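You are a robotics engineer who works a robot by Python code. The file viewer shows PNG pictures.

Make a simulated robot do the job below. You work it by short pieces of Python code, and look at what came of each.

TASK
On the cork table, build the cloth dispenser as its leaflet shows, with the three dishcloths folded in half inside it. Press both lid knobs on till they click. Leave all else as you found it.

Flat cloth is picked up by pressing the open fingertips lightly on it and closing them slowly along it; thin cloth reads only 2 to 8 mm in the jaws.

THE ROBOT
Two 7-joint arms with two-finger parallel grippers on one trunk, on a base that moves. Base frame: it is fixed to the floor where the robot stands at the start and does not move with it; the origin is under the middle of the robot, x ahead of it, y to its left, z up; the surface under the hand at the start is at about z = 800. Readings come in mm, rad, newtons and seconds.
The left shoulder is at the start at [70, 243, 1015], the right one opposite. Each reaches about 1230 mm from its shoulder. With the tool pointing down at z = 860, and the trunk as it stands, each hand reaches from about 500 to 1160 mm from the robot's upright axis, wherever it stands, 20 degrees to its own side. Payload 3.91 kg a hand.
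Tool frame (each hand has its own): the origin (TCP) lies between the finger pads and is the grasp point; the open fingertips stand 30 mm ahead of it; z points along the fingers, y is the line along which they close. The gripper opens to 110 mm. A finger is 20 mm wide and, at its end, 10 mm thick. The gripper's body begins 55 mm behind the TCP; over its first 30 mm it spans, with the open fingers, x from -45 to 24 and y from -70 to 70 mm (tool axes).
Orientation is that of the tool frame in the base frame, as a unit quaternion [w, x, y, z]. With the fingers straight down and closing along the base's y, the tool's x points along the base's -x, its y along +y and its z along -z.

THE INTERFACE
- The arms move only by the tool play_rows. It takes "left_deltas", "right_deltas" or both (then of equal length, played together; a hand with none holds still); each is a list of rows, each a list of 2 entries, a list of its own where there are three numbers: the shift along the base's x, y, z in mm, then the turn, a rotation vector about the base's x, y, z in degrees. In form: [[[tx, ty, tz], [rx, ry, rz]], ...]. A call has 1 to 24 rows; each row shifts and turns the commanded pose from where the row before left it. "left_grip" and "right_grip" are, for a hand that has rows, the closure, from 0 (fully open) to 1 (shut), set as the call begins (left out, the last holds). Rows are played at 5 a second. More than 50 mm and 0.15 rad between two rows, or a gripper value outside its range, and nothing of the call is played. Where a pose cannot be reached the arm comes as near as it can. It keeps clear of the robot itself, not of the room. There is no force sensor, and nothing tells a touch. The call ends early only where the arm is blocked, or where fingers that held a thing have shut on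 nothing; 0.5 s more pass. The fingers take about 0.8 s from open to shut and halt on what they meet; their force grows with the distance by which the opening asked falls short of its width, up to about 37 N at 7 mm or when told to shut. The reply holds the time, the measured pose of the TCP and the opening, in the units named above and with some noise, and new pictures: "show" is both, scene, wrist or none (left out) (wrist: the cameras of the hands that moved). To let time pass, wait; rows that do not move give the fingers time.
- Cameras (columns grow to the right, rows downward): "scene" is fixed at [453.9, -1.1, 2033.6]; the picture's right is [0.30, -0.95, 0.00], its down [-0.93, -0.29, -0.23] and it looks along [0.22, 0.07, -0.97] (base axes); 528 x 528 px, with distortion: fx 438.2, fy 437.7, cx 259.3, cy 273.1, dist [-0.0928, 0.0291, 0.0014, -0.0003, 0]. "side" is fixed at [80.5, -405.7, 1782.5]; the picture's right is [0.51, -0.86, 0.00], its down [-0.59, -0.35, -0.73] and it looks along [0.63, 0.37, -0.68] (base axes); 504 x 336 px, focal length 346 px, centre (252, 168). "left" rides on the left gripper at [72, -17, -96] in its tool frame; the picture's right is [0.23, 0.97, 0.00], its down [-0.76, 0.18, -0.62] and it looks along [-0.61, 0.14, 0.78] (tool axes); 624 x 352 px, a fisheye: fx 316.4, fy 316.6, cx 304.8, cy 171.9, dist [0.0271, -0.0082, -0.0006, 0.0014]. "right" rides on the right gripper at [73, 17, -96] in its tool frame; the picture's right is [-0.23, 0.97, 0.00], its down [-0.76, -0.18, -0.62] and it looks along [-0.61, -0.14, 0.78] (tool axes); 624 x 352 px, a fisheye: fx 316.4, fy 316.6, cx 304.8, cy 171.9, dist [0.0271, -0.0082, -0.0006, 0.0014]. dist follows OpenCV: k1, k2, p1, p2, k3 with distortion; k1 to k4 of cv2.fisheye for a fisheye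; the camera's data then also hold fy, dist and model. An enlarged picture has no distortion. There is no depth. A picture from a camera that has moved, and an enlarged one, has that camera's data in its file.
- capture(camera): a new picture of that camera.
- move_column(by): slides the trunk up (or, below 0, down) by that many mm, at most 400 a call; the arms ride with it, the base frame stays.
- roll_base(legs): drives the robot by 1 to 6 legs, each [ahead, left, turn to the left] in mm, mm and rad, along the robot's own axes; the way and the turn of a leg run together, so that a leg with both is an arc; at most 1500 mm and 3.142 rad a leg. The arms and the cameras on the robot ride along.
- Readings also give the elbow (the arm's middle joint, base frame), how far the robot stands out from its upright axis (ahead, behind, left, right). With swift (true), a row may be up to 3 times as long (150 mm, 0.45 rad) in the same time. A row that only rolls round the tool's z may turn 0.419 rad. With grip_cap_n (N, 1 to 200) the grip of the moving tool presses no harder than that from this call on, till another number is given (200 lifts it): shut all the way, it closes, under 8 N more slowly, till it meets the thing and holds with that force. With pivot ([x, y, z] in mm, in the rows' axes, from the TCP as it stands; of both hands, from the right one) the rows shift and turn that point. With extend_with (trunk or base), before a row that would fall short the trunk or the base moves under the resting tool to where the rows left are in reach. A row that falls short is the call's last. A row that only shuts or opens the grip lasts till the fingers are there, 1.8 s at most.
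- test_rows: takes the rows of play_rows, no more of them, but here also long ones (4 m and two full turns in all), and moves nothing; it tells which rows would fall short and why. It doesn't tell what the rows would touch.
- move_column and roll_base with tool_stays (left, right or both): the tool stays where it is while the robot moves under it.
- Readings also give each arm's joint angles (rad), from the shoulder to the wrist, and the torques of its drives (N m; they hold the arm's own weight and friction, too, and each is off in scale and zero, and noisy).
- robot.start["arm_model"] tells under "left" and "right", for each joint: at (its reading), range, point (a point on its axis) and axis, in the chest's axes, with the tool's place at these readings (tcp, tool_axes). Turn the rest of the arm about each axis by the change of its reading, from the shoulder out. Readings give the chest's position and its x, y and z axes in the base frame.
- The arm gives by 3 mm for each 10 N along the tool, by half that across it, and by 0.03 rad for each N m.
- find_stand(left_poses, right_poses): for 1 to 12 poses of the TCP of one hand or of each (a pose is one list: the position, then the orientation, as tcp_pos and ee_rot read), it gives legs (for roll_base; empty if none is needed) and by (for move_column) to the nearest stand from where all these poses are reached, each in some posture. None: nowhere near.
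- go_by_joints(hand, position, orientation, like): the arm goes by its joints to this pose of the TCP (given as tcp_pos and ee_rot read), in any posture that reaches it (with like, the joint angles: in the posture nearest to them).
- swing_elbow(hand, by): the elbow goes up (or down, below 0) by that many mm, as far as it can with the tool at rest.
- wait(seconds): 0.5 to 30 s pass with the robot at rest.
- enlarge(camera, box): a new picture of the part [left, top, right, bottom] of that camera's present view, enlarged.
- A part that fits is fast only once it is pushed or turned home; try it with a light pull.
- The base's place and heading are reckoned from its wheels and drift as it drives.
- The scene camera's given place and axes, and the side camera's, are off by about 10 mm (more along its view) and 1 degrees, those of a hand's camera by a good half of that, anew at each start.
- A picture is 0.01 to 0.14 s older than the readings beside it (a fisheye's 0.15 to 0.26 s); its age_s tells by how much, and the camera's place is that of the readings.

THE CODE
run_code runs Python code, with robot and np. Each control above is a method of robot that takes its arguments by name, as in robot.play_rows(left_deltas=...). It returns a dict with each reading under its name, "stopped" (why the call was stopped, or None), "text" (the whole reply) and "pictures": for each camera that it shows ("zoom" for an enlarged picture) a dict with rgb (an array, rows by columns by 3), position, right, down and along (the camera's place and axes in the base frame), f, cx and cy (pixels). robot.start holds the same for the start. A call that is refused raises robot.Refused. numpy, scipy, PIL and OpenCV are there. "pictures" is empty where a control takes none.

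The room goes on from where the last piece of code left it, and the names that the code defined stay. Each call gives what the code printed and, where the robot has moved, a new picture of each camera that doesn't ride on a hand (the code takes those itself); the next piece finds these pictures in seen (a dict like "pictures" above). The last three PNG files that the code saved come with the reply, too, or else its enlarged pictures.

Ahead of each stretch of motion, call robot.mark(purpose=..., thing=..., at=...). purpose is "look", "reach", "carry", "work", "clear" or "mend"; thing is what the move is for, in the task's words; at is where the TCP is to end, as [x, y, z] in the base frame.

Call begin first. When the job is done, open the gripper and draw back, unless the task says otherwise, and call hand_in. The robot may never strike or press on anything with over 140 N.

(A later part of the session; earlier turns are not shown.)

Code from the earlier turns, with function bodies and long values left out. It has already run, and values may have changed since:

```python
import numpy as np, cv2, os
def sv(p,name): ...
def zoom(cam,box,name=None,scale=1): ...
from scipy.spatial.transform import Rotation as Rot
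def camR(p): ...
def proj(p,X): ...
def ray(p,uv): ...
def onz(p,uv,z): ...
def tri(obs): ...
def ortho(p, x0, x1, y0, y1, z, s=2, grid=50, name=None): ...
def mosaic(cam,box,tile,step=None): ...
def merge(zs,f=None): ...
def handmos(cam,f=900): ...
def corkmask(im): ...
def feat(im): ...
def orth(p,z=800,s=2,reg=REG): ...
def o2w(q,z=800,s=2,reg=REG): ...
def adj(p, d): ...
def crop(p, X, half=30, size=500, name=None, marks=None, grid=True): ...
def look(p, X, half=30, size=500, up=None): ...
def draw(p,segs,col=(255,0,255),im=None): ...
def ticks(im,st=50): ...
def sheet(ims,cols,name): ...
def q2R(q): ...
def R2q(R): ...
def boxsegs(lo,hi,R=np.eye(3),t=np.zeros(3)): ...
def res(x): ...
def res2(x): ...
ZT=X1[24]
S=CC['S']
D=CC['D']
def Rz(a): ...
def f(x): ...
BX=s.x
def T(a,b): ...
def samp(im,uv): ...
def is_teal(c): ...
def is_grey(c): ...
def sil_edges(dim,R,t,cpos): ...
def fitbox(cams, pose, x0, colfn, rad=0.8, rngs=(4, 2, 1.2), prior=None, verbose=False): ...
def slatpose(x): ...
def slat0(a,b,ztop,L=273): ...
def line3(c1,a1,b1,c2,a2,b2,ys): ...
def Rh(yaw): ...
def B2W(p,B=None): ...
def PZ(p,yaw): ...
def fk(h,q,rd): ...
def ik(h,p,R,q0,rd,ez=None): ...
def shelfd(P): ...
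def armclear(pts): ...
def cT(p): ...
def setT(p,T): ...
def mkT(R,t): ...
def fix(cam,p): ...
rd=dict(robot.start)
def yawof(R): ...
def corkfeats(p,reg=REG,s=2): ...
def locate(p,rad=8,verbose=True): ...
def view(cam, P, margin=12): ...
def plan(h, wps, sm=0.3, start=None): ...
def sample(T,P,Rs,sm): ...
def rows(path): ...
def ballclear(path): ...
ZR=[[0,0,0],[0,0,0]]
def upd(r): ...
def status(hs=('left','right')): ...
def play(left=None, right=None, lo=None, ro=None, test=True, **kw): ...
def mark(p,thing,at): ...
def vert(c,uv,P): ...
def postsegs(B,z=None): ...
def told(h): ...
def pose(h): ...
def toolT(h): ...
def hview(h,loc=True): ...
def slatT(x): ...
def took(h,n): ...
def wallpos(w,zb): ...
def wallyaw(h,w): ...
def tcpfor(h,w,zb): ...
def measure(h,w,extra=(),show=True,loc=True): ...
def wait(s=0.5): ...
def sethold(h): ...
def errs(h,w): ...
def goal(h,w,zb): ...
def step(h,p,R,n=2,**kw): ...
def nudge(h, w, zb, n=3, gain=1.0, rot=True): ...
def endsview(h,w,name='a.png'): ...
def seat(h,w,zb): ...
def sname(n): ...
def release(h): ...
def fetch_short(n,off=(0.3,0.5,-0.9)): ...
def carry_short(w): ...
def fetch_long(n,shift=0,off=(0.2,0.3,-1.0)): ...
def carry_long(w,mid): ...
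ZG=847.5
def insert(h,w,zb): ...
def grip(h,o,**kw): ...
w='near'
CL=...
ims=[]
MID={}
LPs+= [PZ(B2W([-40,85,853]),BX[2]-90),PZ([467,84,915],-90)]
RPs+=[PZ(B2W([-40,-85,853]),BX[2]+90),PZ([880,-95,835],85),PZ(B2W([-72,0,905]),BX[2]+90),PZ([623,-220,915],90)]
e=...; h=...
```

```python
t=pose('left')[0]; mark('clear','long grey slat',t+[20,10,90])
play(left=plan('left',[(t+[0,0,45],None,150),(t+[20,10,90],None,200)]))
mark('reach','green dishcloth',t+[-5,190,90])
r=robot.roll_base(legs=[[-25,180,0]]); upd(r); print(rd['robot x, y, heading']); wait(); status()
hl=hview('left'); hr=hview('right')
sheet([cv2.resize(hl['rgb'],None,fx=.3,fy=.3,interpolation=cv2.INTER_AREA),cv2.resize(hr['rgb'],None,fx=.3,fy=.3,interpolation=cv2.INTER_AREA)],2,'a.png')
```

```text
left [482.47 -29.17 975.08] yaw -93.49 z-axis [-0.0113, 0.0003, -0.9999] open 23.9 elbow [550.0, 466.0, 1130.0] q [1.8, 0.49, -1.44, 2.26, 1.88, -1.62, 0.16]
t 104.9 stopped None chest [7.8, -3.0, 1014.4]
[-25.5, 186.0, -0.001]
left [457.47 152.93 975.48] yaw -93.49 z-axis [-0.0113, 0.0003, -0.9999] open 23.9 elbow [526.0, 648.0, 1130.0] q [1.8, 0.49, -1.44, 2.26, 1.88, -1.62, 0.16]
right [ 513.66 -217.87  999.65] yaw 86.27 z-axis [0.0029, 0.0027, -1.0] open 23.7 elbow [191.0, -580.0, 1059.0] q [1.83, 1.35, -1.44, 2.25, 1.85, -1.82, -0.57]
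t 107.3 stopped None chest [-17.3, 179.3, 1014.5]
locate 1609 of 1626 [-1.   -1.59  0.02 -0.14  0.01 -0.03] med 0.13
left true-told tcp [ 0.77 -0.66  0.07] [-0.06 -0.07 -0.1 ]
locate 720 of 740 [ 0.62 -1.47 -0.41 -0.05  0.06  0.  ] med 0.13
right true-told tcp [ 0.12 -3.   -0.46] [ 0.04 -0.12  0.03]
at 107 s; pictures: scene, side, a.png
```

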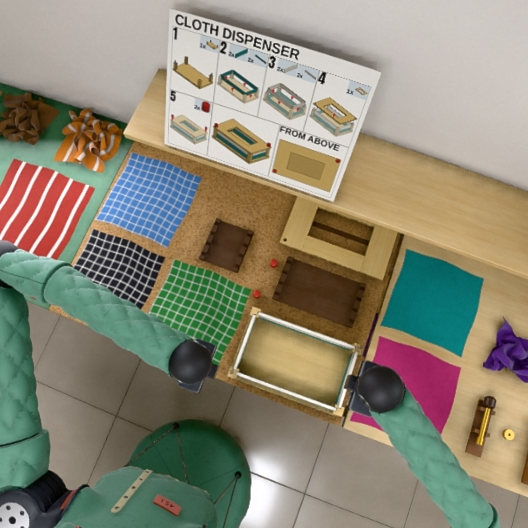

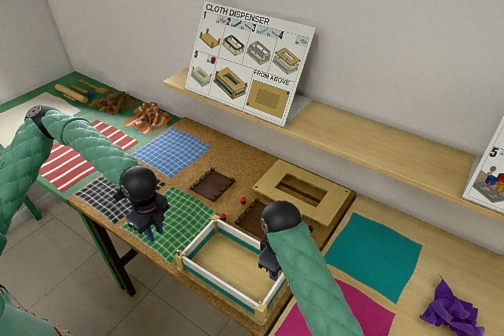

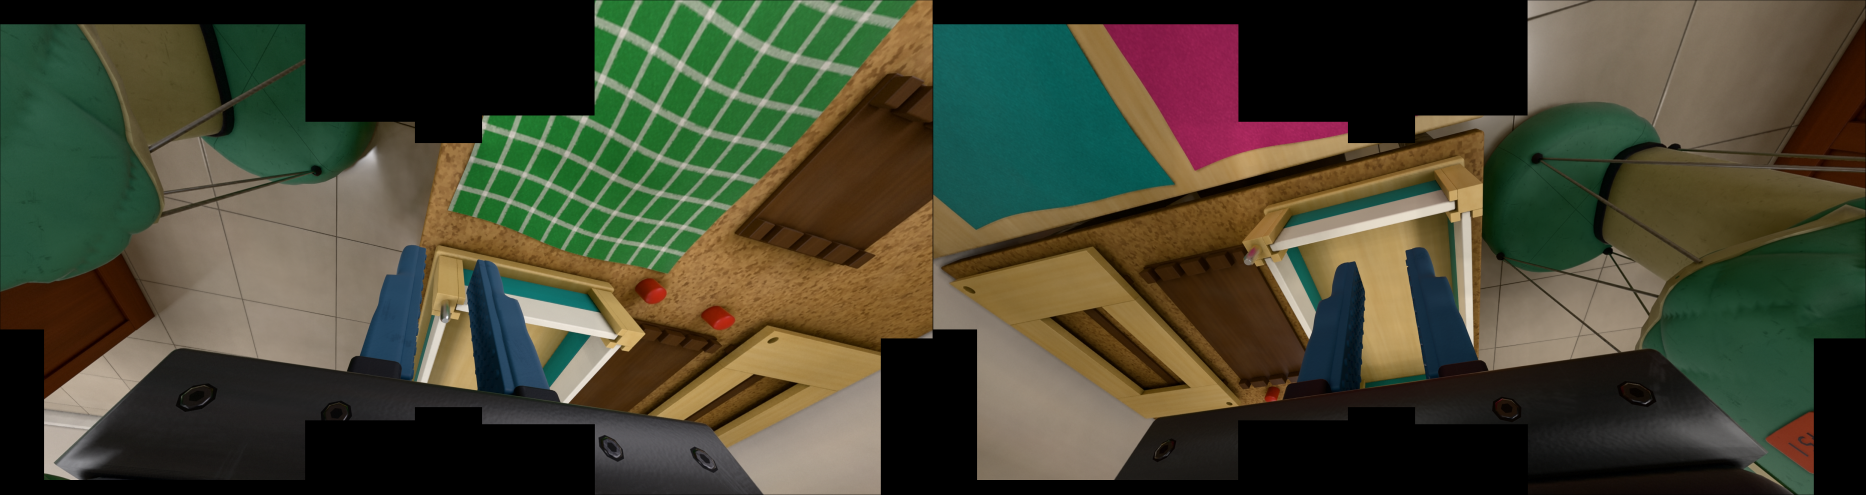

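```python
HS=85.
def pinchpts(n):
    cen,yw=MID[n]; c=cen+Rz(yw)[:2,:2]@[3,-3]; return np.array([c[0],c[1],ZT+30]),yw
def both(c,yw,hs=HS,tilt=0):
    e=Rz(yw)@[0,hs,0]; Rt=Rot.from_rotvec(np.radians(tilt)*(Rz(yw)@[0,1,0])).as_matrix()
    return {'left':(np.array(c)+e,Rt@Rh(yw-90)),'right':(np.array(c)-e,Rt@Rh(yw+90))}
def plan2(wps,sm=0.3):
    # wps: (dict of both hands' poses, speed); common timing
    P={h:[pose(h)[0]] for h in('left','right')}; Rs={h:[pose(h)[1]] for h in P}; T=[0]
    for d,v in wps:
        dt=max([np.linalg.norm(d[h][0]-P[h][-1])/v for h in P]+[Rot.from_matrix(d[h][1]@Rs[h][-1].T).magnitude()/.7 for h in P]+[.02]); T.append(T[-1]+dt)
        for h in P: P[h].append(np.array(d[h][0],float)); Rs[h].append(d[h][1])
    return {h:sample(np.array(T),np.array(P[h]),Rs[h],sm) for h in P}
c,yw=pinchpts('green'); mark('reach','green dishcloth',both(c,yw)['left'][0])
d1=both(c+[-10,-15,135],yw); d2=both(c+[0,0,70],yw); d3=both(c+[0,0,14],yw)
play(**plan2([(d1,230),(d2,180),(d3,110)]),lo=40,ro=40); wait(); hl=hview('left'); hr=hview('right'); status()
sheet([look(hl,pose('left')[0]+[0,0,-30],70,600),look(hr,pose('right')[0]+[0,0,-30],70,600)],2,'a.png')
```

```text
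left [609.27 324.74 841.57] yaw -95.51 z-axis [0.0028, -0.0001, -1.0] open 39.9 elbow [438.0, 798.0, 1025.0] q [1.59, 0.83, -1.55, 2.15, 1.59, -1.59, -0.35]
right [592.02 154.4  842.14] yaw 84.73 z-axis [0.0055, -0.0031, -1.0] open 39.9 elbow [509.0, -338.0, 1051.0] q [1.65, 0.61, -1.61, 2.11, 1.62, -1.54, 0.02]
t 111.2 stopped None chest [-15.4, 183.1, 1014.9]
locate 2217 of 2244 [-1.11  0.79  0.01 -0.15  0.   -0.01] med 0.13
left true-told tcp [ 0.58 -0.37 -0.04] [-0.08  0.13 -0.01]
locate 2031 of 2045 [ 0.88  1.39  0.52 -0.06  0.08 -0.01] med 0.12
right true-told tcp [ 0.48 -2.33 -0.02] [-0.02 -0.05 -0.07]
left [609.08 325.03 841.46] yaw -95.51 z-axis [0.0028, -0.0001, -1.0] open 39.9 elbow [438.0, 798.0, 1025.0] q [1.59, 0.83, -1.55, 2.15, 1.59, -1.59, -0.35]
right [592.38 155.07 842.48] yaw 84.73 z-axis [0.0042, -0.0016, -1.0] open 39.9 elbow [509.0, -338.0, 1051.0] q [1.65, 0.61, -1.61, 2.11, 1.62, -1.54, 0.02]
t 111.7 stopped None chest [-15.4, 183.2, 1014.9]
at 112 s; pictures: scene, side, a.png
```

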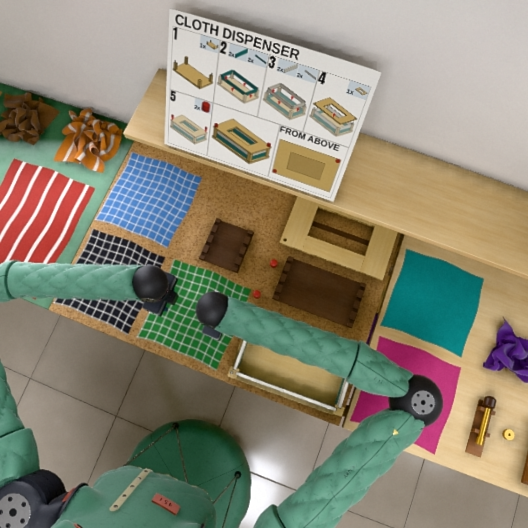

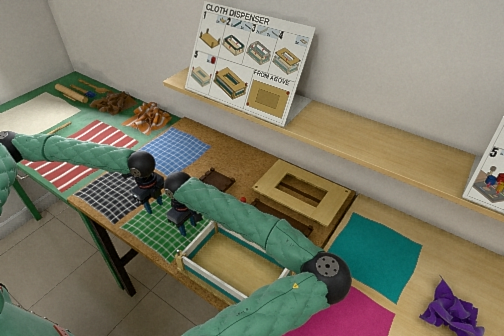

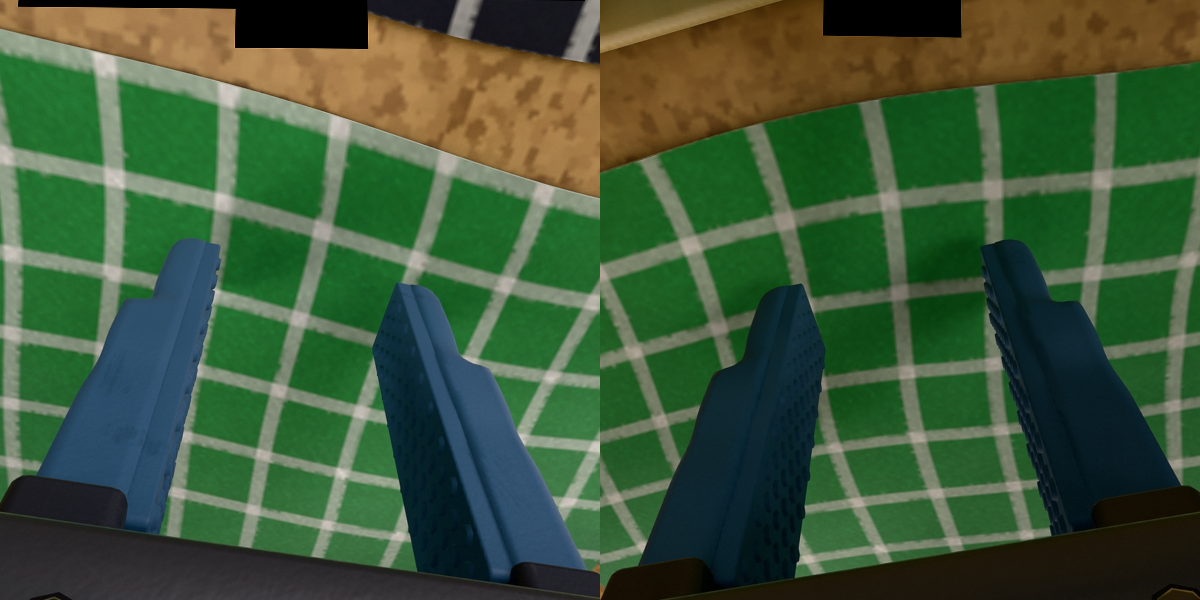

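```python
def press(n,dz=-0.9):
    c,yw=pinchpts(n); d=both(c+[0,0,dz],yw); rw={}
    for h in d:
        v=d[h][0]-pose(h)[0]; rw[h]=[[[float(v[0]*a),float(v[1]*a),float(v[2]*b)],[0,0,0]] for a,b in((1,.5),(0,.33),(0,.17))]
    play(**rw,test=False)
mark('work','green dishcloth',both(c,yw)['left'][0])
press('green'); print(rd['left_joint torques'],rd['right_joint torques'])
play(left=[ZR]*6,right=[ZR]*6,lo=0,ro=0,grip_cap_n=7.5,test=False)
hl=hview('left',False); hr=hview('right',False)
sheet([look(hl,pose('left')[0]+[0,0,-30],70,600),look(hr,pose('right')[0]+[0,0,-30],70,600)],2,'a.png')
```

```text
left [608.68 323.03 831.66] yaw -95.51 z-axis [0.0028, -0.0001, -1.0] open 39.9 elbow [439.0, 797.0, 1020.0] q [1.58, 0.83, -1.56, 2.15, 1.58, -1.58, -0.35]
right [592.48 154.77 830.88] yaw 84.73 z-axis [0.007, -0.0017, -1.0] open 39.5 elbow [509.0, -338.0, 1044.0] q [1.64, 0.61, -1.62, 2.11, 1.6, -1.53, 0.02]
t 112.5 stopped None chest [-16.2, 182.9, 1015.4]
[31.3, -2.66, 13.82, 1.65, -0.72, -0.54, -0.27] [39.97, -1.03, 16.52, 2.45, 0.61, 0.0, 0.16]
left [608.78 323.33 831.66] yaw -95.59 z-axis [0.0013, -0.0015, -1.0] open 2.3 elbow [439.0, 797.0, 1019.0] q [1.58, 0.83, -1.56, 2.14, 1.58, -1.58, -0.35]
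right [592.58 155.07 830.78] yaw 84.57 z-axis [0.0028, -0.0001, -1.0] open 2.3 elbow [509.0, -338.0, 1046.0] q [1.64, 0.61, -1.63, 2.1, 1.6, -1.53, 0.02]
t 117.5 stopped None chest [-17.0, 182.9, 1016.1]
at 118 s; pictures: scene, side, a.png
```

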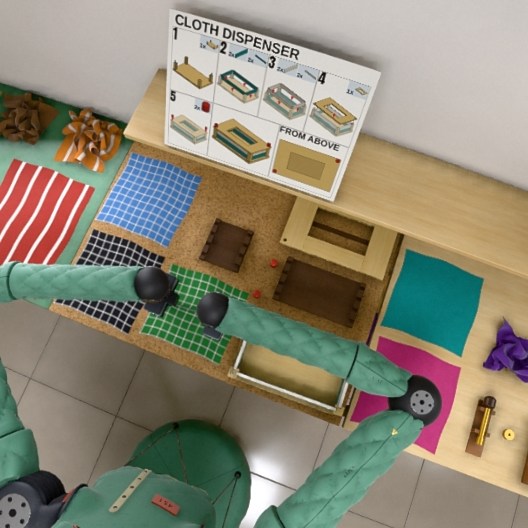

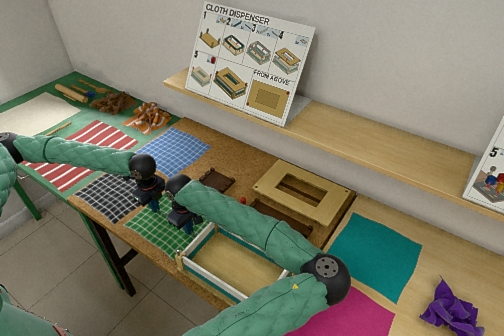

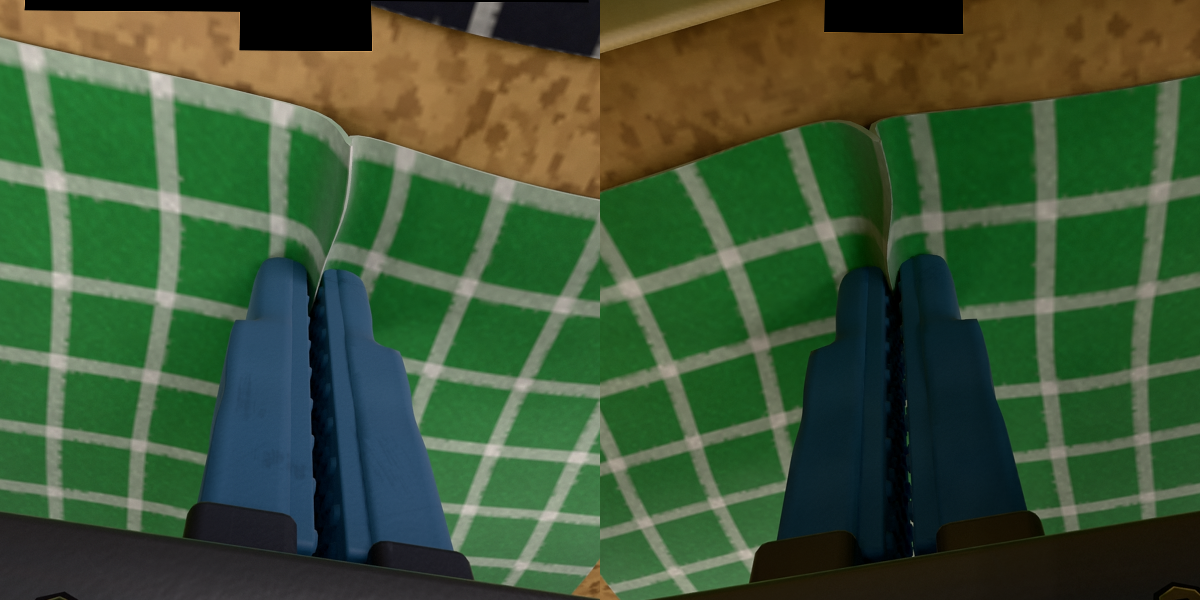

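```python
c,yw=pinchpts('green'); top=c+[15,0,165]
mark('work','green dishcloth',both(top,yw)['left'][0])
pp=plan2([(both(c+[0,0,15],yw),50),(both(c+[0,0,125],yw),120),(both(top,yw),120)])
play(left=[ZR]+rows(pp['left']),right=[ZR]+rows(pp['right']),lo=0,ro=0,grip_cap_n=30); wait()
def clothview(P,half=170,size=600,name='a.png'):
    P=np.array(P,float); pts=[P+[a,b,0] for a in(-half*.8,half*.8) for b in(-half*.8,half*.8)]
    vs=[view('scene',pts),view('side',pts),hview('left',False),hview('right',False)]
    ims=[look(v,P,half,size)['rgb'] for v in vs[:2]]
    for h in('left','right'):
        im=robot.capture(camera=h)['pictures'][h]['rgb']; ims.append(cv2.resize(im,(size,int(size*352/624))))
    sv(np.hstack([ims[0],ims[1],cv2.resize(np.vstack(ims[2:]),(int(size*size/(2*ims[2].shape[0])),size))]),name); return vs
vs=clothview(top-[0,0,80])
```

```text
left [623.38 323.73 987.86] yaw -95.59 z-axis [-0.0001, -0.0028, -1.0] open 2.1 elbow [442.0, 786.0, 1093.0] q [1.76, 0.8, -1.44, 2.06, 1.8, -1.73, -0.38]
right [607.68 154.47 989.28] yaw 84.57 z-axis [0.0, 0.0, -1.0] open 2.1 elbow [500.0, -332.0, 1128.0] q [1.81, 0.59, -1.5, 2.02, 1.83, -1.67, -0.03]
t 120.2 stopped None chest [-15.2, 183.2, 1014.1]
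at 121 s; pictures: scene, side, a.png
```

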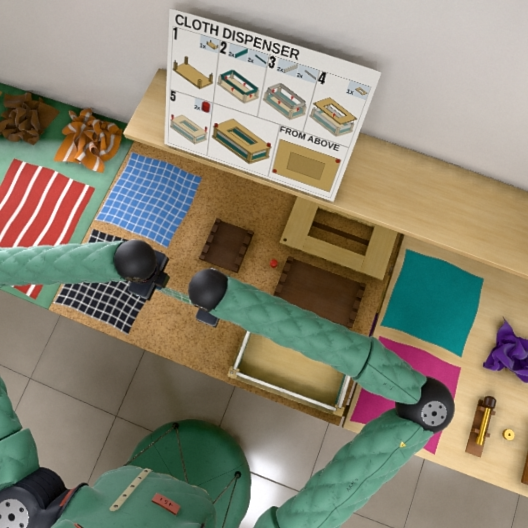

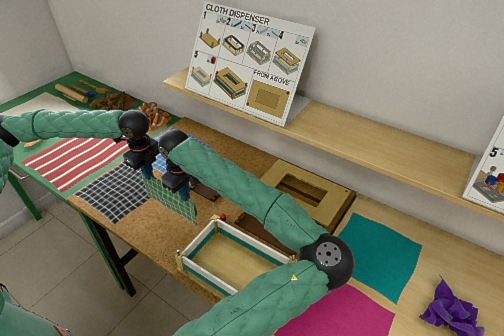

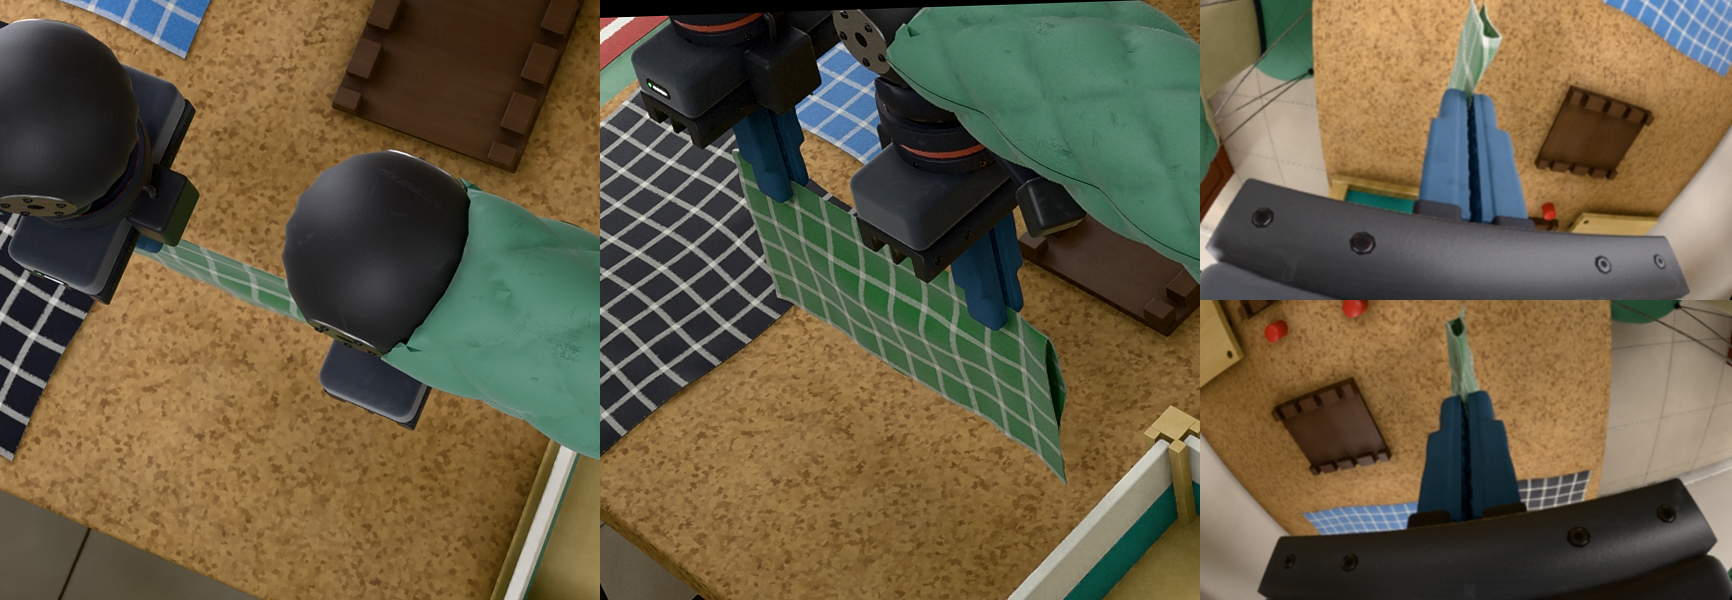

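```python
def onplane(c,uv,P,n):
    d=ray(c,uv)[0]; return c['position']+d*((P-c['position'])@n)/(d@n)
v=look(vs[1],top-[0,0,80],170,600); cm=(pose('left')[0]+pose('right')[0])/2; nn=Rz(yw)@[1,0,0]
for uv in((466,484),(446,338),(178,294),(136,150)): print(Rz(-yw)@(onplane(v,uv,cm,nn)-cm)+[0,0,30])
def BD(x,ztip,y=0): return both(B2W([x,y,ztip+30]),BX[2])
def laydown(first,zf,xe=-41,y=0):
    wp=first+[(BD(128,952,y),200),(BD(58,925,y),110),(BD(16,zf+56,y),90),(BD(-12,zf+16,y),80),(BD(xe+6,zf+2,y),55),(BD(xe,zf,y),35)]
    play(**plan2(wp,0.4))
mark('carry','green dishcloth',BD(-41,826)['left'][0])
laydown([(BD(135,962,255),160),(BD(140,958,60),210)],826); wait()
vs=clothview(B2W([0,0,830]))
```

```text
[   0.   -113.47 -127.96]
[  -0.   -121.13    2.47]
[  -0.    130.21 -124.32]
[ -0.   124.37   4.39]
left [508.28  18.53 856.36] yaw -93.49 z-axis [0.0016, 0.007, -1.0] open 2.1 elbow [577.0, 516.0, 1061.0] q [1.66, 0.24, -1.58, 2.04, 1.64, -1.55, 0.17]
right [ 497.48 -150.43  856.78] yaw 86.19 z-axis [-0.0015, -0.0014, -1.0] open 2.1 elbow [227.0, -570.0, 1030.0] q [1.66, 1.29, -1.57, 2.39, 1.64, -1.61, -0.41]
t 128.4 stopped None chest [-16.7, 178.5, 1014.2]
at 129 s; pictures: scene, side, a.png
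```

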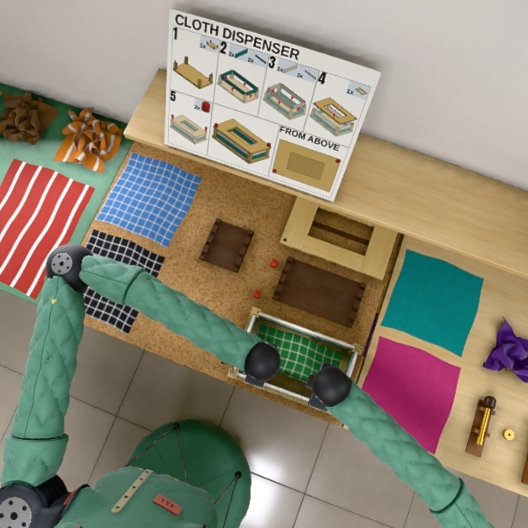

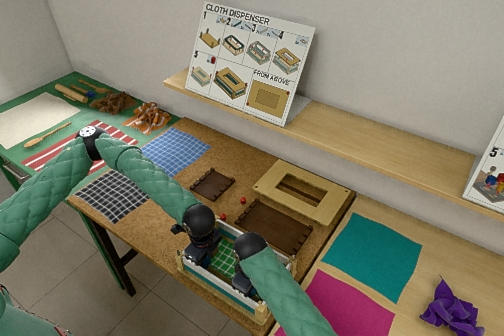

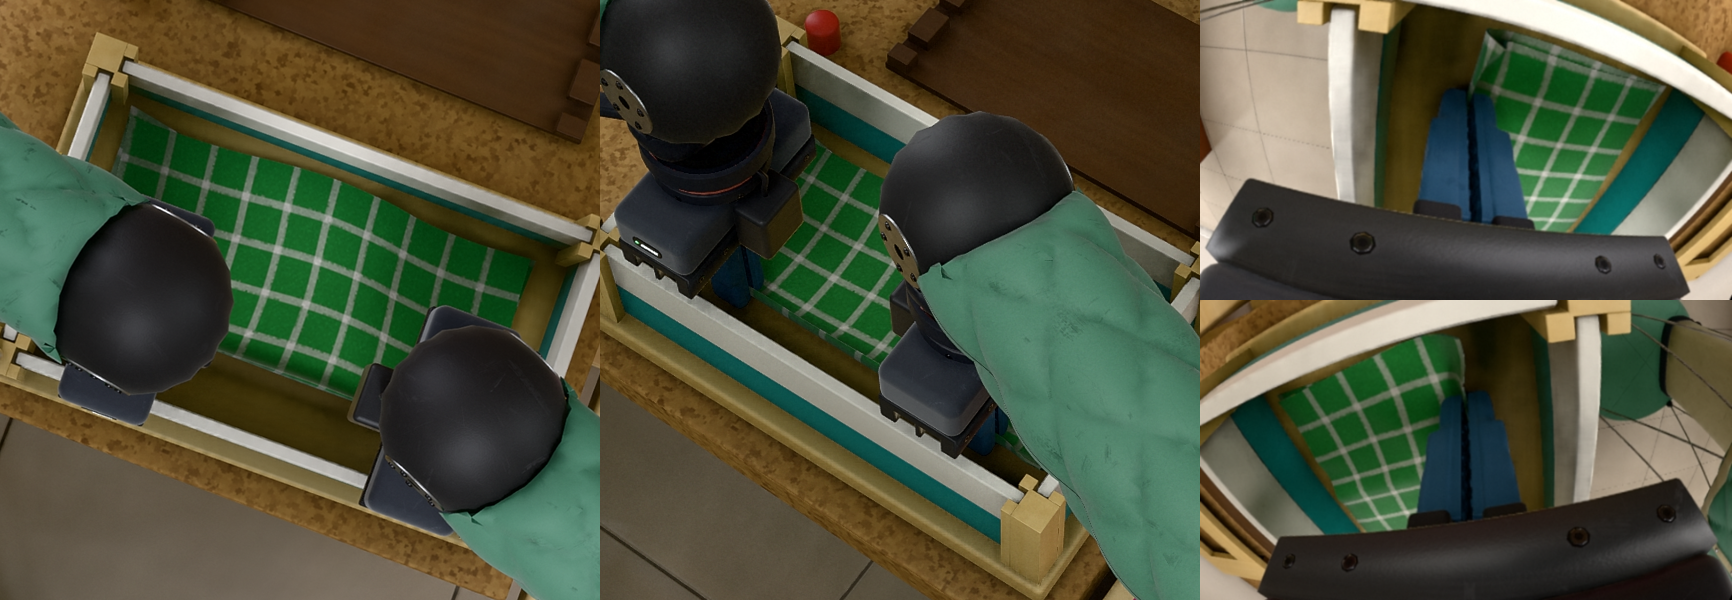

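```python
def letgo(x,z,y=0):
    mark('clear','dishcloth',BD(x,z+90,y)['left'][0])
    play(left=[ZR],right=[ZR],lo=16,ro=16,grip_cap_n=200,test=False)
    play(**plan2([(BD(x-5,z+12,y),50),(BD(x-5,z+35,y),90),(BD(x+5,925,y),150)]))
letgo(-41,826)
def gocloth(n,via):
    c,yw=pinchpts(n); mark('reach',n+' dishcloth',both(c,yw)['left'][0])
    play(**plan2(via+[(both(c+[0,0,14],yw),110)]),lo=40,ro=40); wait(); hl=hview('left'); hr=hview('right'); status()
    return hl,hr
c,yw=pinchpts('black')
hl,hr=gocloth('black',[(both([560,130,975],yw),230),(both(c+[-10,-120,110],yw),230),(both(c+[0,-10,55],yw),200)])
def boxview(name='a.png',z=830):
    pts=[B2W([a,b,850]) for a in(-100,100) for b in(-160,160)]; s_=view('scene',pts); d_=view('side',pts)
    a=look(s_,B2W([0,0,z]),185,800,up=Rz(BX[2])@[1,0,0])['rgb'][130:670]; b=look(d_,B2W([0,0,z+15]),185,800)['rgb'][130:670]
    sv(np.hstack([a,b]),name); return s_,d_
boxview();
```

```text
left [508.98  18.73 855.86] yaw -93.49 z-axis [0.0003, 0.0085, -1.0] open 16.0 elbow [577.0, 516.0, 1061.0] q [1.66, 0.24, -1.58, 2.04, 1.64, -1.55, 0.17]
right [ 497.18 -150.73  857.18] yaw 86.19 z-axis [-0.0028, 0.0001, -1.0] open 16.0 elbow [227.0, -571.0, 1031.0] q [1.66, 1.3, -1.57, 2.39, 1.64, -1.61, -0.41]
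t 129.7 stopped None chest [-16.8, 178.5, 1014.2]
left [513.58  18.13 954.66] yaw -93.49 z-axis [0.0028, -0.0001, -1.0] open 16.0 elbow [570.0, 517.0, 1115.0] q [1.75, 0.24, -1.47, 2.0, 1.78, -1.62, 0.14]
right [ 504.58 -151.03  953.58] yaw 86.68 z-axis [-0.0028, 0.0001, -1.0] open 16.0 elbow [238.0, -565.0, 1061.0] q [1.79, 1.26, -1.49, 2.34, 1.81, -1.73, -0.42]
t 132.1 stopped None chest [-16.7, 178.5, 1014.1]
left [630.78 598.03 841.56] yaw -95.84 z-axis [-0.0061, -0.0082, -0.9999] open 39.9 elbow [248.0, 927.0, 1012.0] q [1.54, 1.26, -1.49, 2.06, 1.59, -1.62, -0.87]
right [613.88 430.67 841.78] yaw 84.16 z-axis [0.0043, 0.0012, -1.0] open 39.9 elbow [584.0, -71.0, 1068.0] q [1.67, 0.09, -1.63, 1.7, 1.65, -1.5, 0.14]
t 136.6 stopped None chest [-15.8, 187.0, 1014.1]
locate 454 of 469 [-1.05  0.27  0.   -0.14  0.   -0.  ] med 0.11
left true-told tcp [ 0.5  -0.63 -0.02] [-0.09 -0.02  0.03]
locate 585 of 585 [ 0.82  0.66 -0.12 -0.06  0.07 -0.  ] med 0.10
right true-told tcp [ 0.56 -2.37 -0.06] [-0.06 -0.03  0.02]
left [630.7  597.97 841.48] yaw -95.84 z-axis [-0.0061, -0.0082, -0.9999] open 39.9 elbow [248.0, 927.0, 1012.0] q [1.54, 1.26, -1.49, 2.06, 1.59, -1.62, -0.87]
right [613.96 430.63 841.84] yaw 84.16 z-axis [0.0043, 0.0012, -1.0] open 39.9 elbow [584.0, -71.0, 1068.0] q [1.67, 0.09, -1.63, 1.7, 1.65, -1.5, 0.14]
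t 137.1 stopped None chest [-15.8, 187.1, 1014.1]
at 137 s; pictures: scene, side, a.png
```

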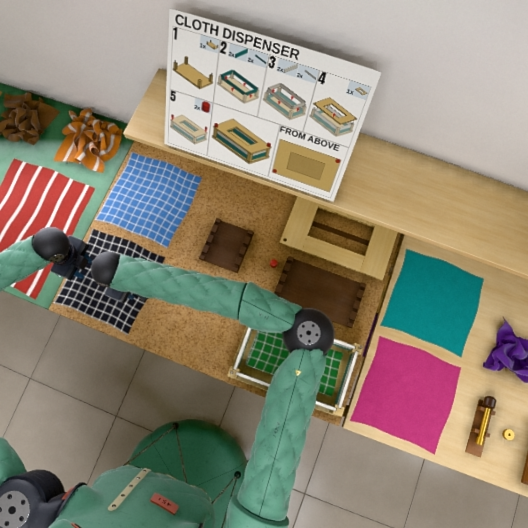

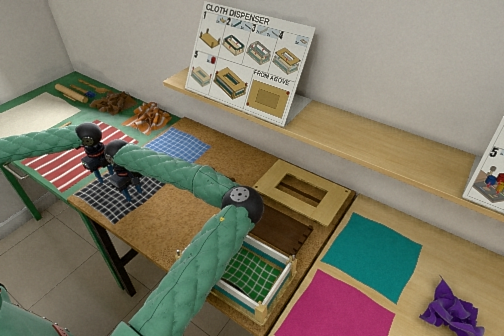

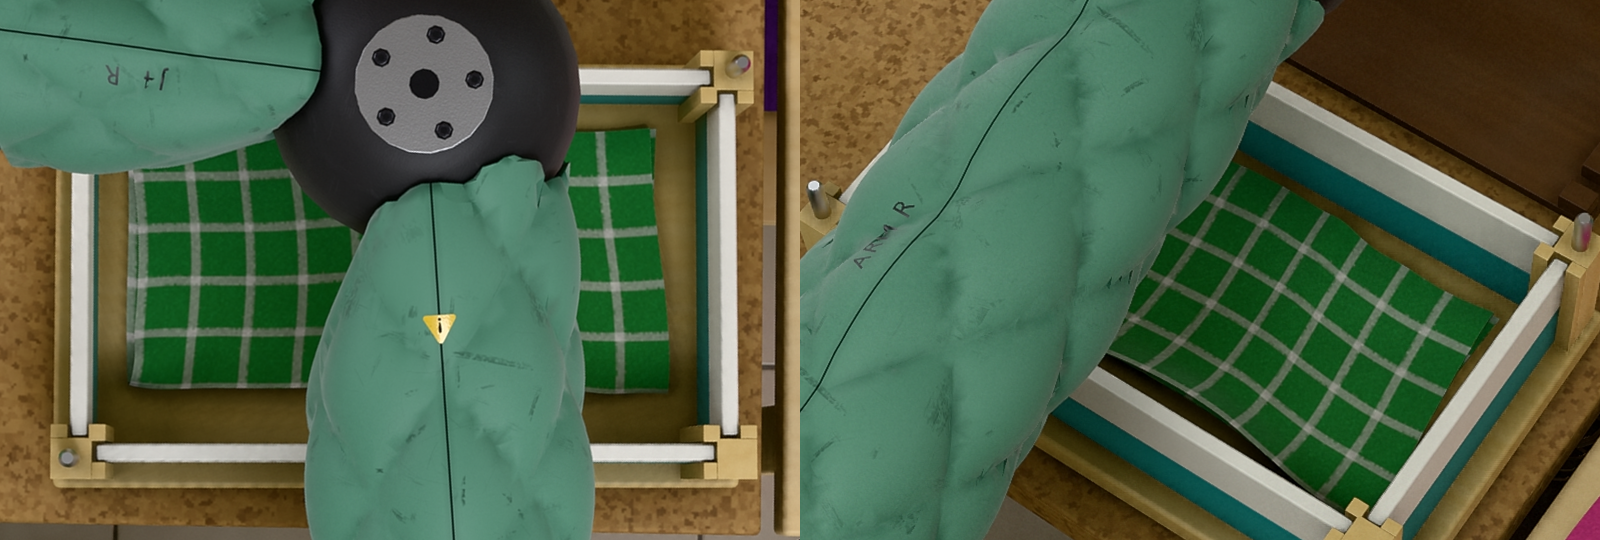

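```python
def pinch(n):
    c,yw=pinchpts(n); mark('work',n+' dishcloth',both(c,yw)['left'][0]); press(n,-0.5)
    play(left=[ZR]*3,right=[ZR]*3,lo=0,ro=0,grip_cap_n=7.5,test=False)
    assert all(1.2<rd[h+'_gripper_width']<9 for h in('left','right')),'no pinch'
def lift(n,wps):
    pp=plan2(wps)
    for h in pp: assert ballclear(pp[h])>8,ballclear(pp[h])
    play(left=[ZR]+rows(pp['left']),right=[ZR]+rows(pp['right']),lo=0,ro=0,grip_cap_n=30)
pinch('black'); c,yw=pinchpts('black'); top=c+[10,-20,168]
mark('work','black dishcloth',both(top,yw)['left'][0])
lift('black',[(both(c+[0,0,18],yw),50),(both(c+[0,0,128],yw),120),(both(top,yw),130)]); wait()
vs=clothview(top-[0,0,80])
```

```text
left [630.8  598.07 831.68] yaw -95.84 z-axis [-0.0018, -0.007, -1.0] open 39.9 elbow [248.0, 927.0, 1009.0] q [1.53, 1.26, -1.49, 2.06, 1.57, -1.6, -0.87]
right [614.86 429.03 830.74] yaw 84.16 z-axis [0.003, 0.0027, -1.0] open 39.9 elbow [585.0, -73.0, 1060.0] q [1.66, 0.09, -1.64, 1.7, 1.64, -1.49, 0.13]
t 138.0 stopped None chest [-17.0, 186.6, 1014.6]
left [631.1  598.17 831.68] yaw -95.59 z-axis [0.0027, -0.003, -1.0] open 2.3 elbow [248.0, 928.0, 1013.0] q [1.56, 1.26, -1.53, 2.06, 1.58, -1.6, -0.87]
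right [614.16 429.33 830.74] yaw 84.16 z-axis [0.0015, 0.0013, -1.0] open 2.3 elbow [585.0, -72.0, 1058.0] q [1.66, 0.09, -1.64, 1.7, 1.64, -1.5, 0.13]
t 142.3 stopped None chest [-17.1, 186.4, 1012.5]
left [640.8  577.87 991.88] yaw -95.68 z-axis [-0.0062, -0.011, -0.9999] open 2.1 elbow [283.0, 910.0, 1057.0] q [1.72, 1.18, -1.4, 1.99, 1.75, -1.82, -0.83]
right [625.06 407.03 993.34] yaw 84.49 z-axis [0.0042, -0.0016, -1.0] open 2.1 elbow [570.0, -92.0, 1146.0] q [1.81, 0.13, -1.5, 1.67, 1.8, -1.64, 0.08]
t 145.7 stopped None chest [-15.6, 186.7, 1014.4]
at 146 s; pictures: scene, side, a.png
```

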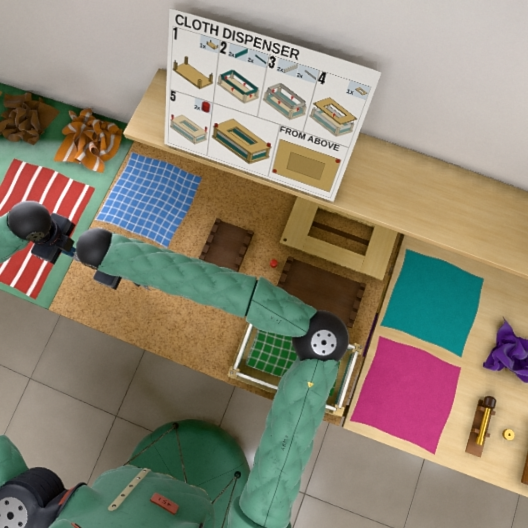

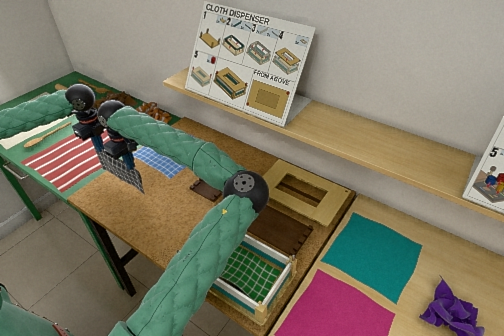

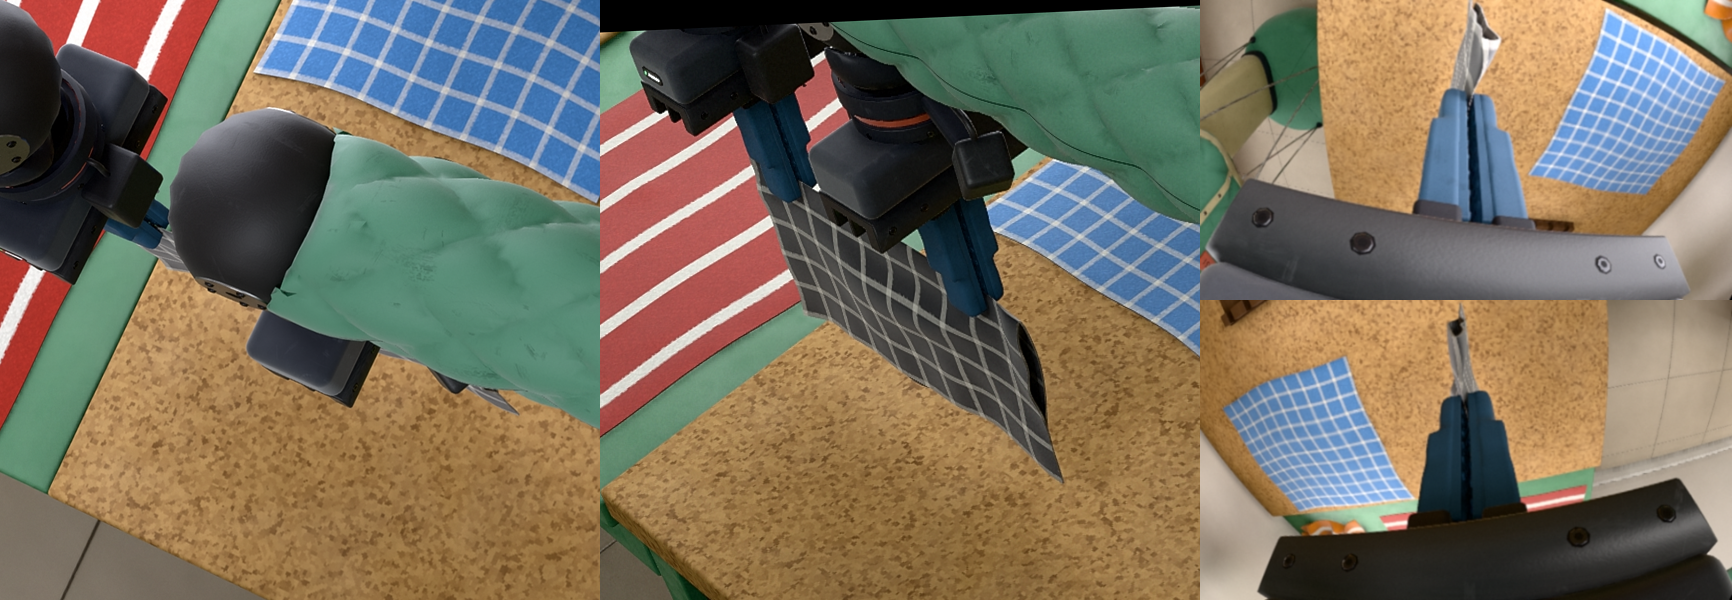

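```python
mark('carry','black dishcloth',BD(-43,838)['left'][0])
laydown([(BD(130,965,300),200),(BD(140,960,60),220)],838,-43,-2); wait()
vs=clothview(B2W([0,0,830]))
```

```text
left [506.6   15.87 868.48] yaw -93.56 z-axis [-0.0012, 0.0071, -1.0] open 2.1 elbow [578.0, 513.0, 1058.0] q [1.65, 0.23, -1.54, 2.04, 1.65, -1.58, 0.17]
right [ 496.96 -154.57  867.24] yaw 86.51 z-axis [0.0014, -0.0015, -1.0] open 2.1 elbow [223.0, -572.0, 1031.0] q [1.65, 1.3, -1.54, 2.39, 1.65, -1.63, -0.42]
t 153.8 stopped None chest [-16.7, 178.5, 1014.5]
at 154 s; pictures: scene, side, a.png
```

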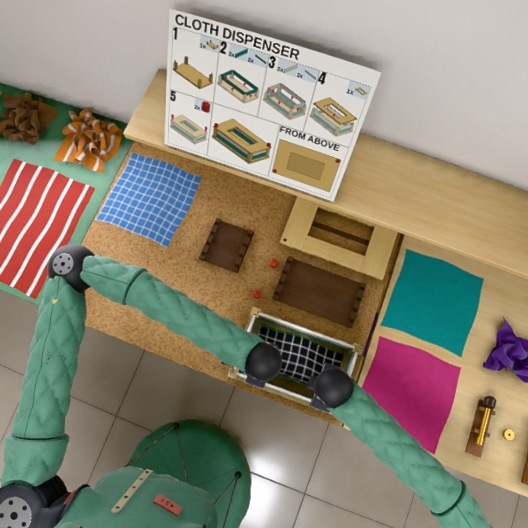

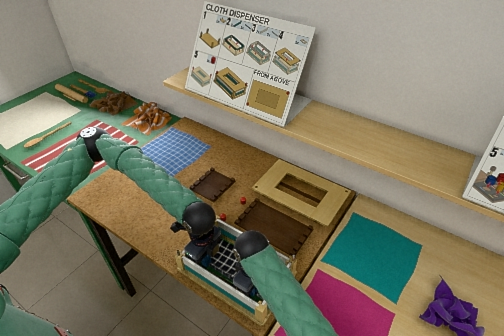

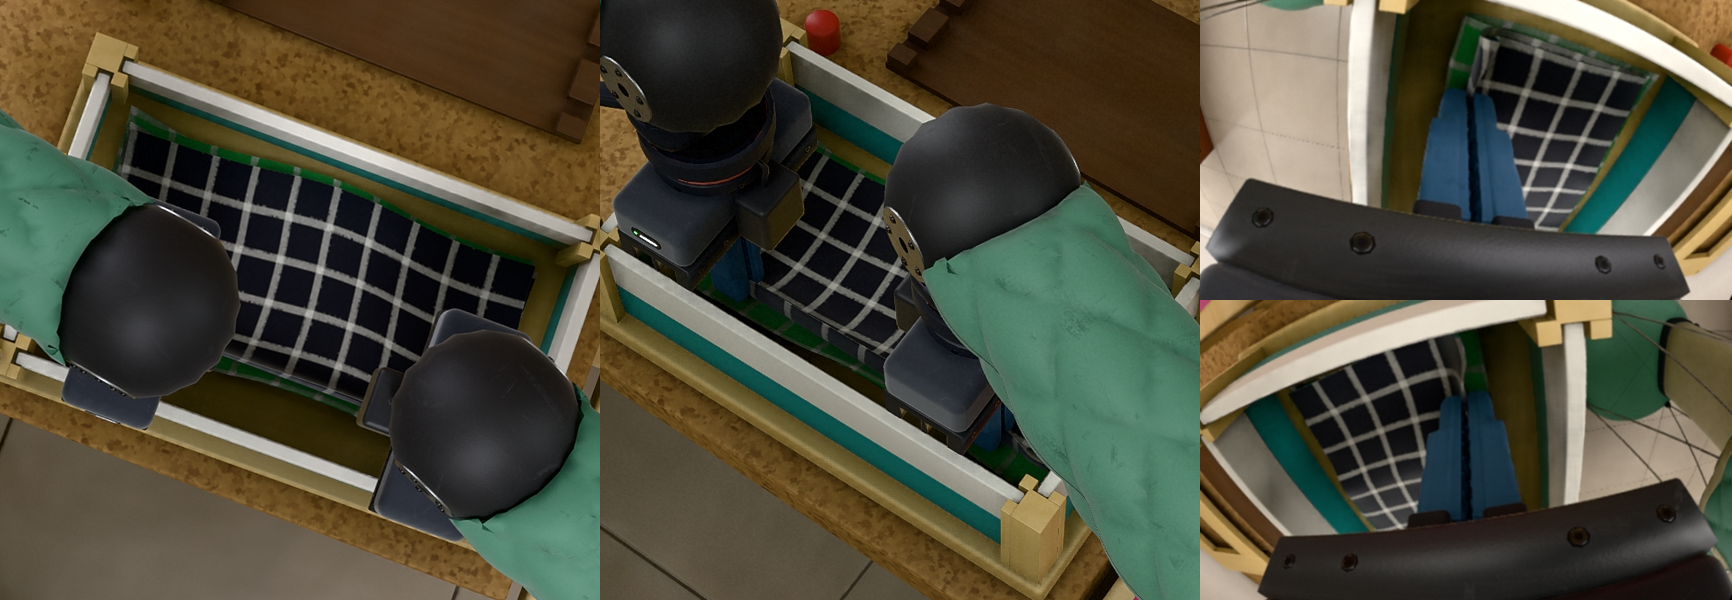

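```python
letgo(-43,838,-2)
c,yw=pinchpts('blue')
hl,hr=gocloth('blue',[(both([590,110,972],yw),230),(both(c+[-135,-110,105],yw),230),(both(c+[-45,-25,48],yw),200)])
boxview();
pts,_,_=fk('right',rd['right_joint angles'],rd); print(armclear(pts))
```

```text
left [507.    17.17 868.48] yaw -93.56 z-axis [-0.0026, 0.0086, -1.0] open 16.2 elbow [578.0, 514.0, 1058.0] q [1.65, 0.24, -1.54, 2.04, 1.66, -1.58, 0.17]
right [ 496.66 -152.97  866.94] yaw 86.51 z-axis [0.0014, -0.0015, -1.0] open 16.0 elbow [225.0, -571.0, 1030.0] q [1.65, 1.3, -1.54, 2.39, 1.65, -1.63, -0.42]
t 155.5 stopped None chest [-16.7, 178.6, 1014.5]
left [512.5   15.97 955.18] yaw -93.56 z-axis [-0.0014, 0.0015, -1.0] open 16.0 elbow [573.0, 514.0, 1103.0] q [1.73, 0.23, -1.44, 2.0, 1.77, -1.65, 0.15]
right [ 502.16 -153.67  955.54] yaw 86.51 z-axis [0.0, 0.0, -1.0] open 16.0 elbow [235.0, -566.0, 1059.0] q [1.77, 1.27, -1.47, 2.34, 1.81, -1.74, -0.42]
t 157.1 stopped None chest [-16.7, 178.4, 1014.9]
left [909.   576.47 841.58] yaw -95.11 z-axis [0.004, -0.0044, -1.0] open 39.9 elbow [445.0, 791.0, 1015.0] q [1.55, 0.81, -1.49, 1.33, 1.54, -1.62, -1.14]
right [893.36 406.83 841.24] yaw 84.41 z-axis [-0.0016, -0.0042, -1.0] open 39.9 elbow [582.0, 4.0, 1042.0] q [1.62, -0.05, -1.6, 0.96, 1.62, -1.57, -0.47]
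t 162.3 stopped None chest [-13.0, 186.5, 1017.9]
locate 237 of 237 [-0.69  0.66 -0.19 -0.13  0.02 -0.01] med 0.10
left true-told tcp [ 0.61 -0.49 -0.3 ] [0.01 0.09 0.01]
locate 470 of 472 [ 1.22  0.16 -0.01 -0.06  0.13  0.03] med 0.09
right true-told tcp [ 1.07 -2.8  -0.13] [-0.04 -0.05 -0.01]
left [909.61 576.11 841.1 ] yaw -95.10 z-axis [0.0054, -0.0059, -1.0] open 39.9 elbow [446.0, 790.0, 1015.1] q [1.55, 0.81, -1.49, 1.33, 1.54, -1.62, -1.14]
right [893.47 406.8  841.07] yaw 84.41 z-axis [-0.0044, -0.004, -1.0] open 39.9 elbow [582.0, 4.0, 1042.0] q [1.61, -0.05, -1.6, 0.96, 1.62, -1.57, -0.47]
t 162.8 stopped None chest [-12.9, 186.6, 1017.9]
30.88735863894658
at 163 s; pictures: scene, side, a.png
```

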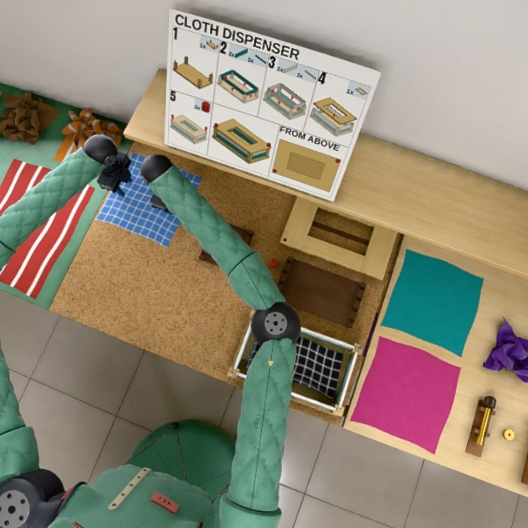

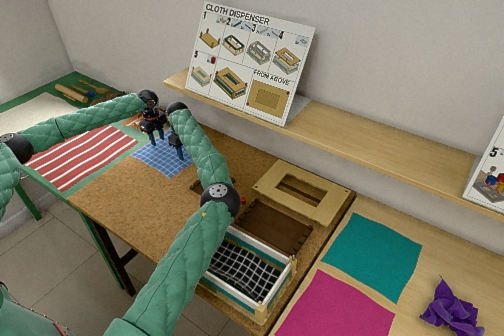

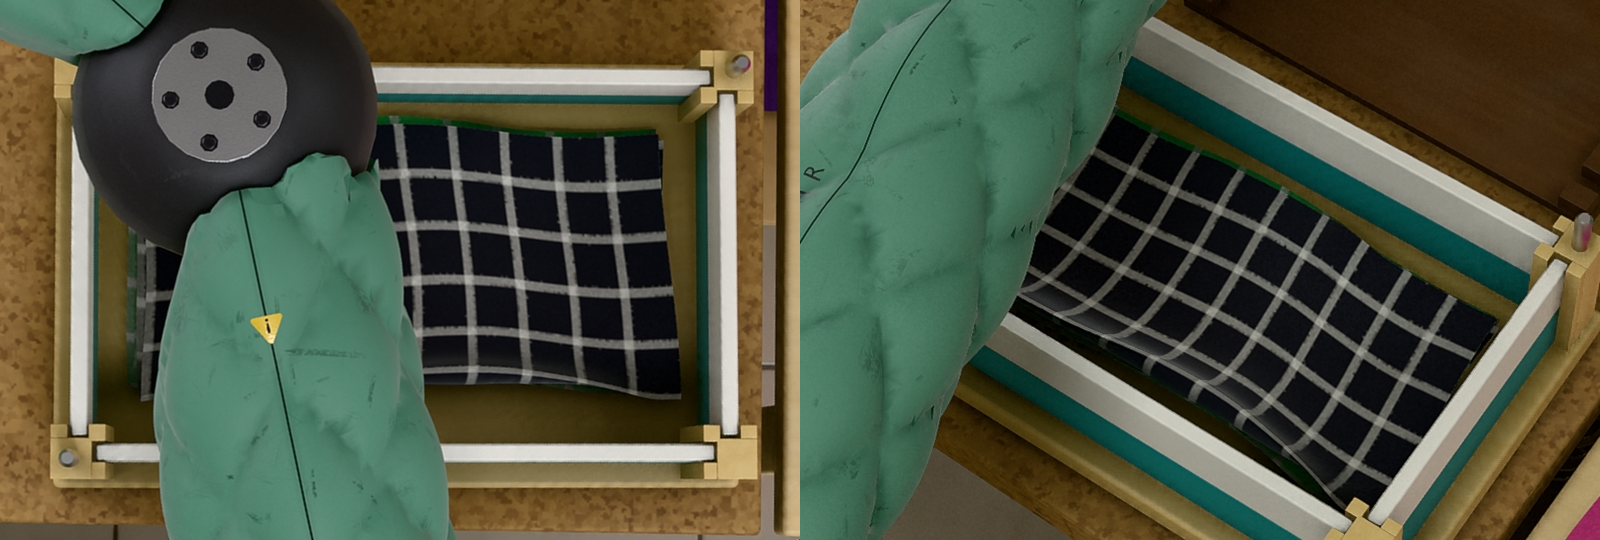

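```python
pinch('blue'); c,yw=pinchpts('blue'); top=c+[-115,-20,168]
mark('work','blue dishcloth',both(top,yw)['left'][0])
lift('blue',[(both(c+[-1,0,18],yw),50),(both(c+[-16,0,45],yw),100),(both(c+[-48,0,100],yw),120),(both(c+[-66,0,138],yw),120),(both(top,yw),130)]); wait()
vs=clothview(top-[0,0,80])
```

```text
left [909.71 575.81 831.6 ] yaw -95.10 z-axis [0.0054, -0.0059, -1.0] open 39.9 elbow [446.0, 789.0, 1009.0] q [1.54, 0.81, -1.49, 1.33, 1.53, -1.61, -1.14]
right [893.27 406.3  830.67] yaw 84.41 z-axis [0.0012, -0.0043, -1.0] open 39.9 elbow [583.0, 4.0, 1035.0] q [1.6, -0.05, -1.6, 0.96, 1.61, -1.56, -0.47]
t 163.7 stopped None chest [-14.1, 186.1, 1018.3]
left [909.81 575.71 831.6 ] yaw -95.19 z-axis [0.0027, -0.003, -1.0] open 2.3 elbow [447.0, 789.0, 1010.0] q [1.55, 0.8, -1.5, 1.32, 1.53, -1.61, -1.14]
right [893.17 406.4  830.67] yaw 84.73 z-axis [-0.0015, -0.0013, -1.0] open 2.3 elbow [582.0, 5.0, 1037.0] q [1.61, -0.05, -1.62, 0.95, 1.62, -1.55, -0.48]
t 167.7 stopped None chest [-14.9, 185.9, 1017.1]
left [794.51 556.31 991.4 ] yaw -95.68 z-axis [-0.0013, 0.0015, -1.0] open 2.1 elbow [390.0, 839.0, 1071.0] q [1.72, 0.94, -1.44, 1.63, 1.66, -1.81, -0.96]
right [778.97 386.4  992.17] yaw 84.41 z-axis [-0.0028, 0.0001, -1.0] open 2.1 elbow [575.0, -74.0, 1127.0] q [1.78, 0.09, -1.52, 1.33, 1.74, -1.68, -0.22]
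t 170.8 stopped None chest [-13.9, 186.4, 1014.8]
at 172 s; pictures: scene, side, a.png
```

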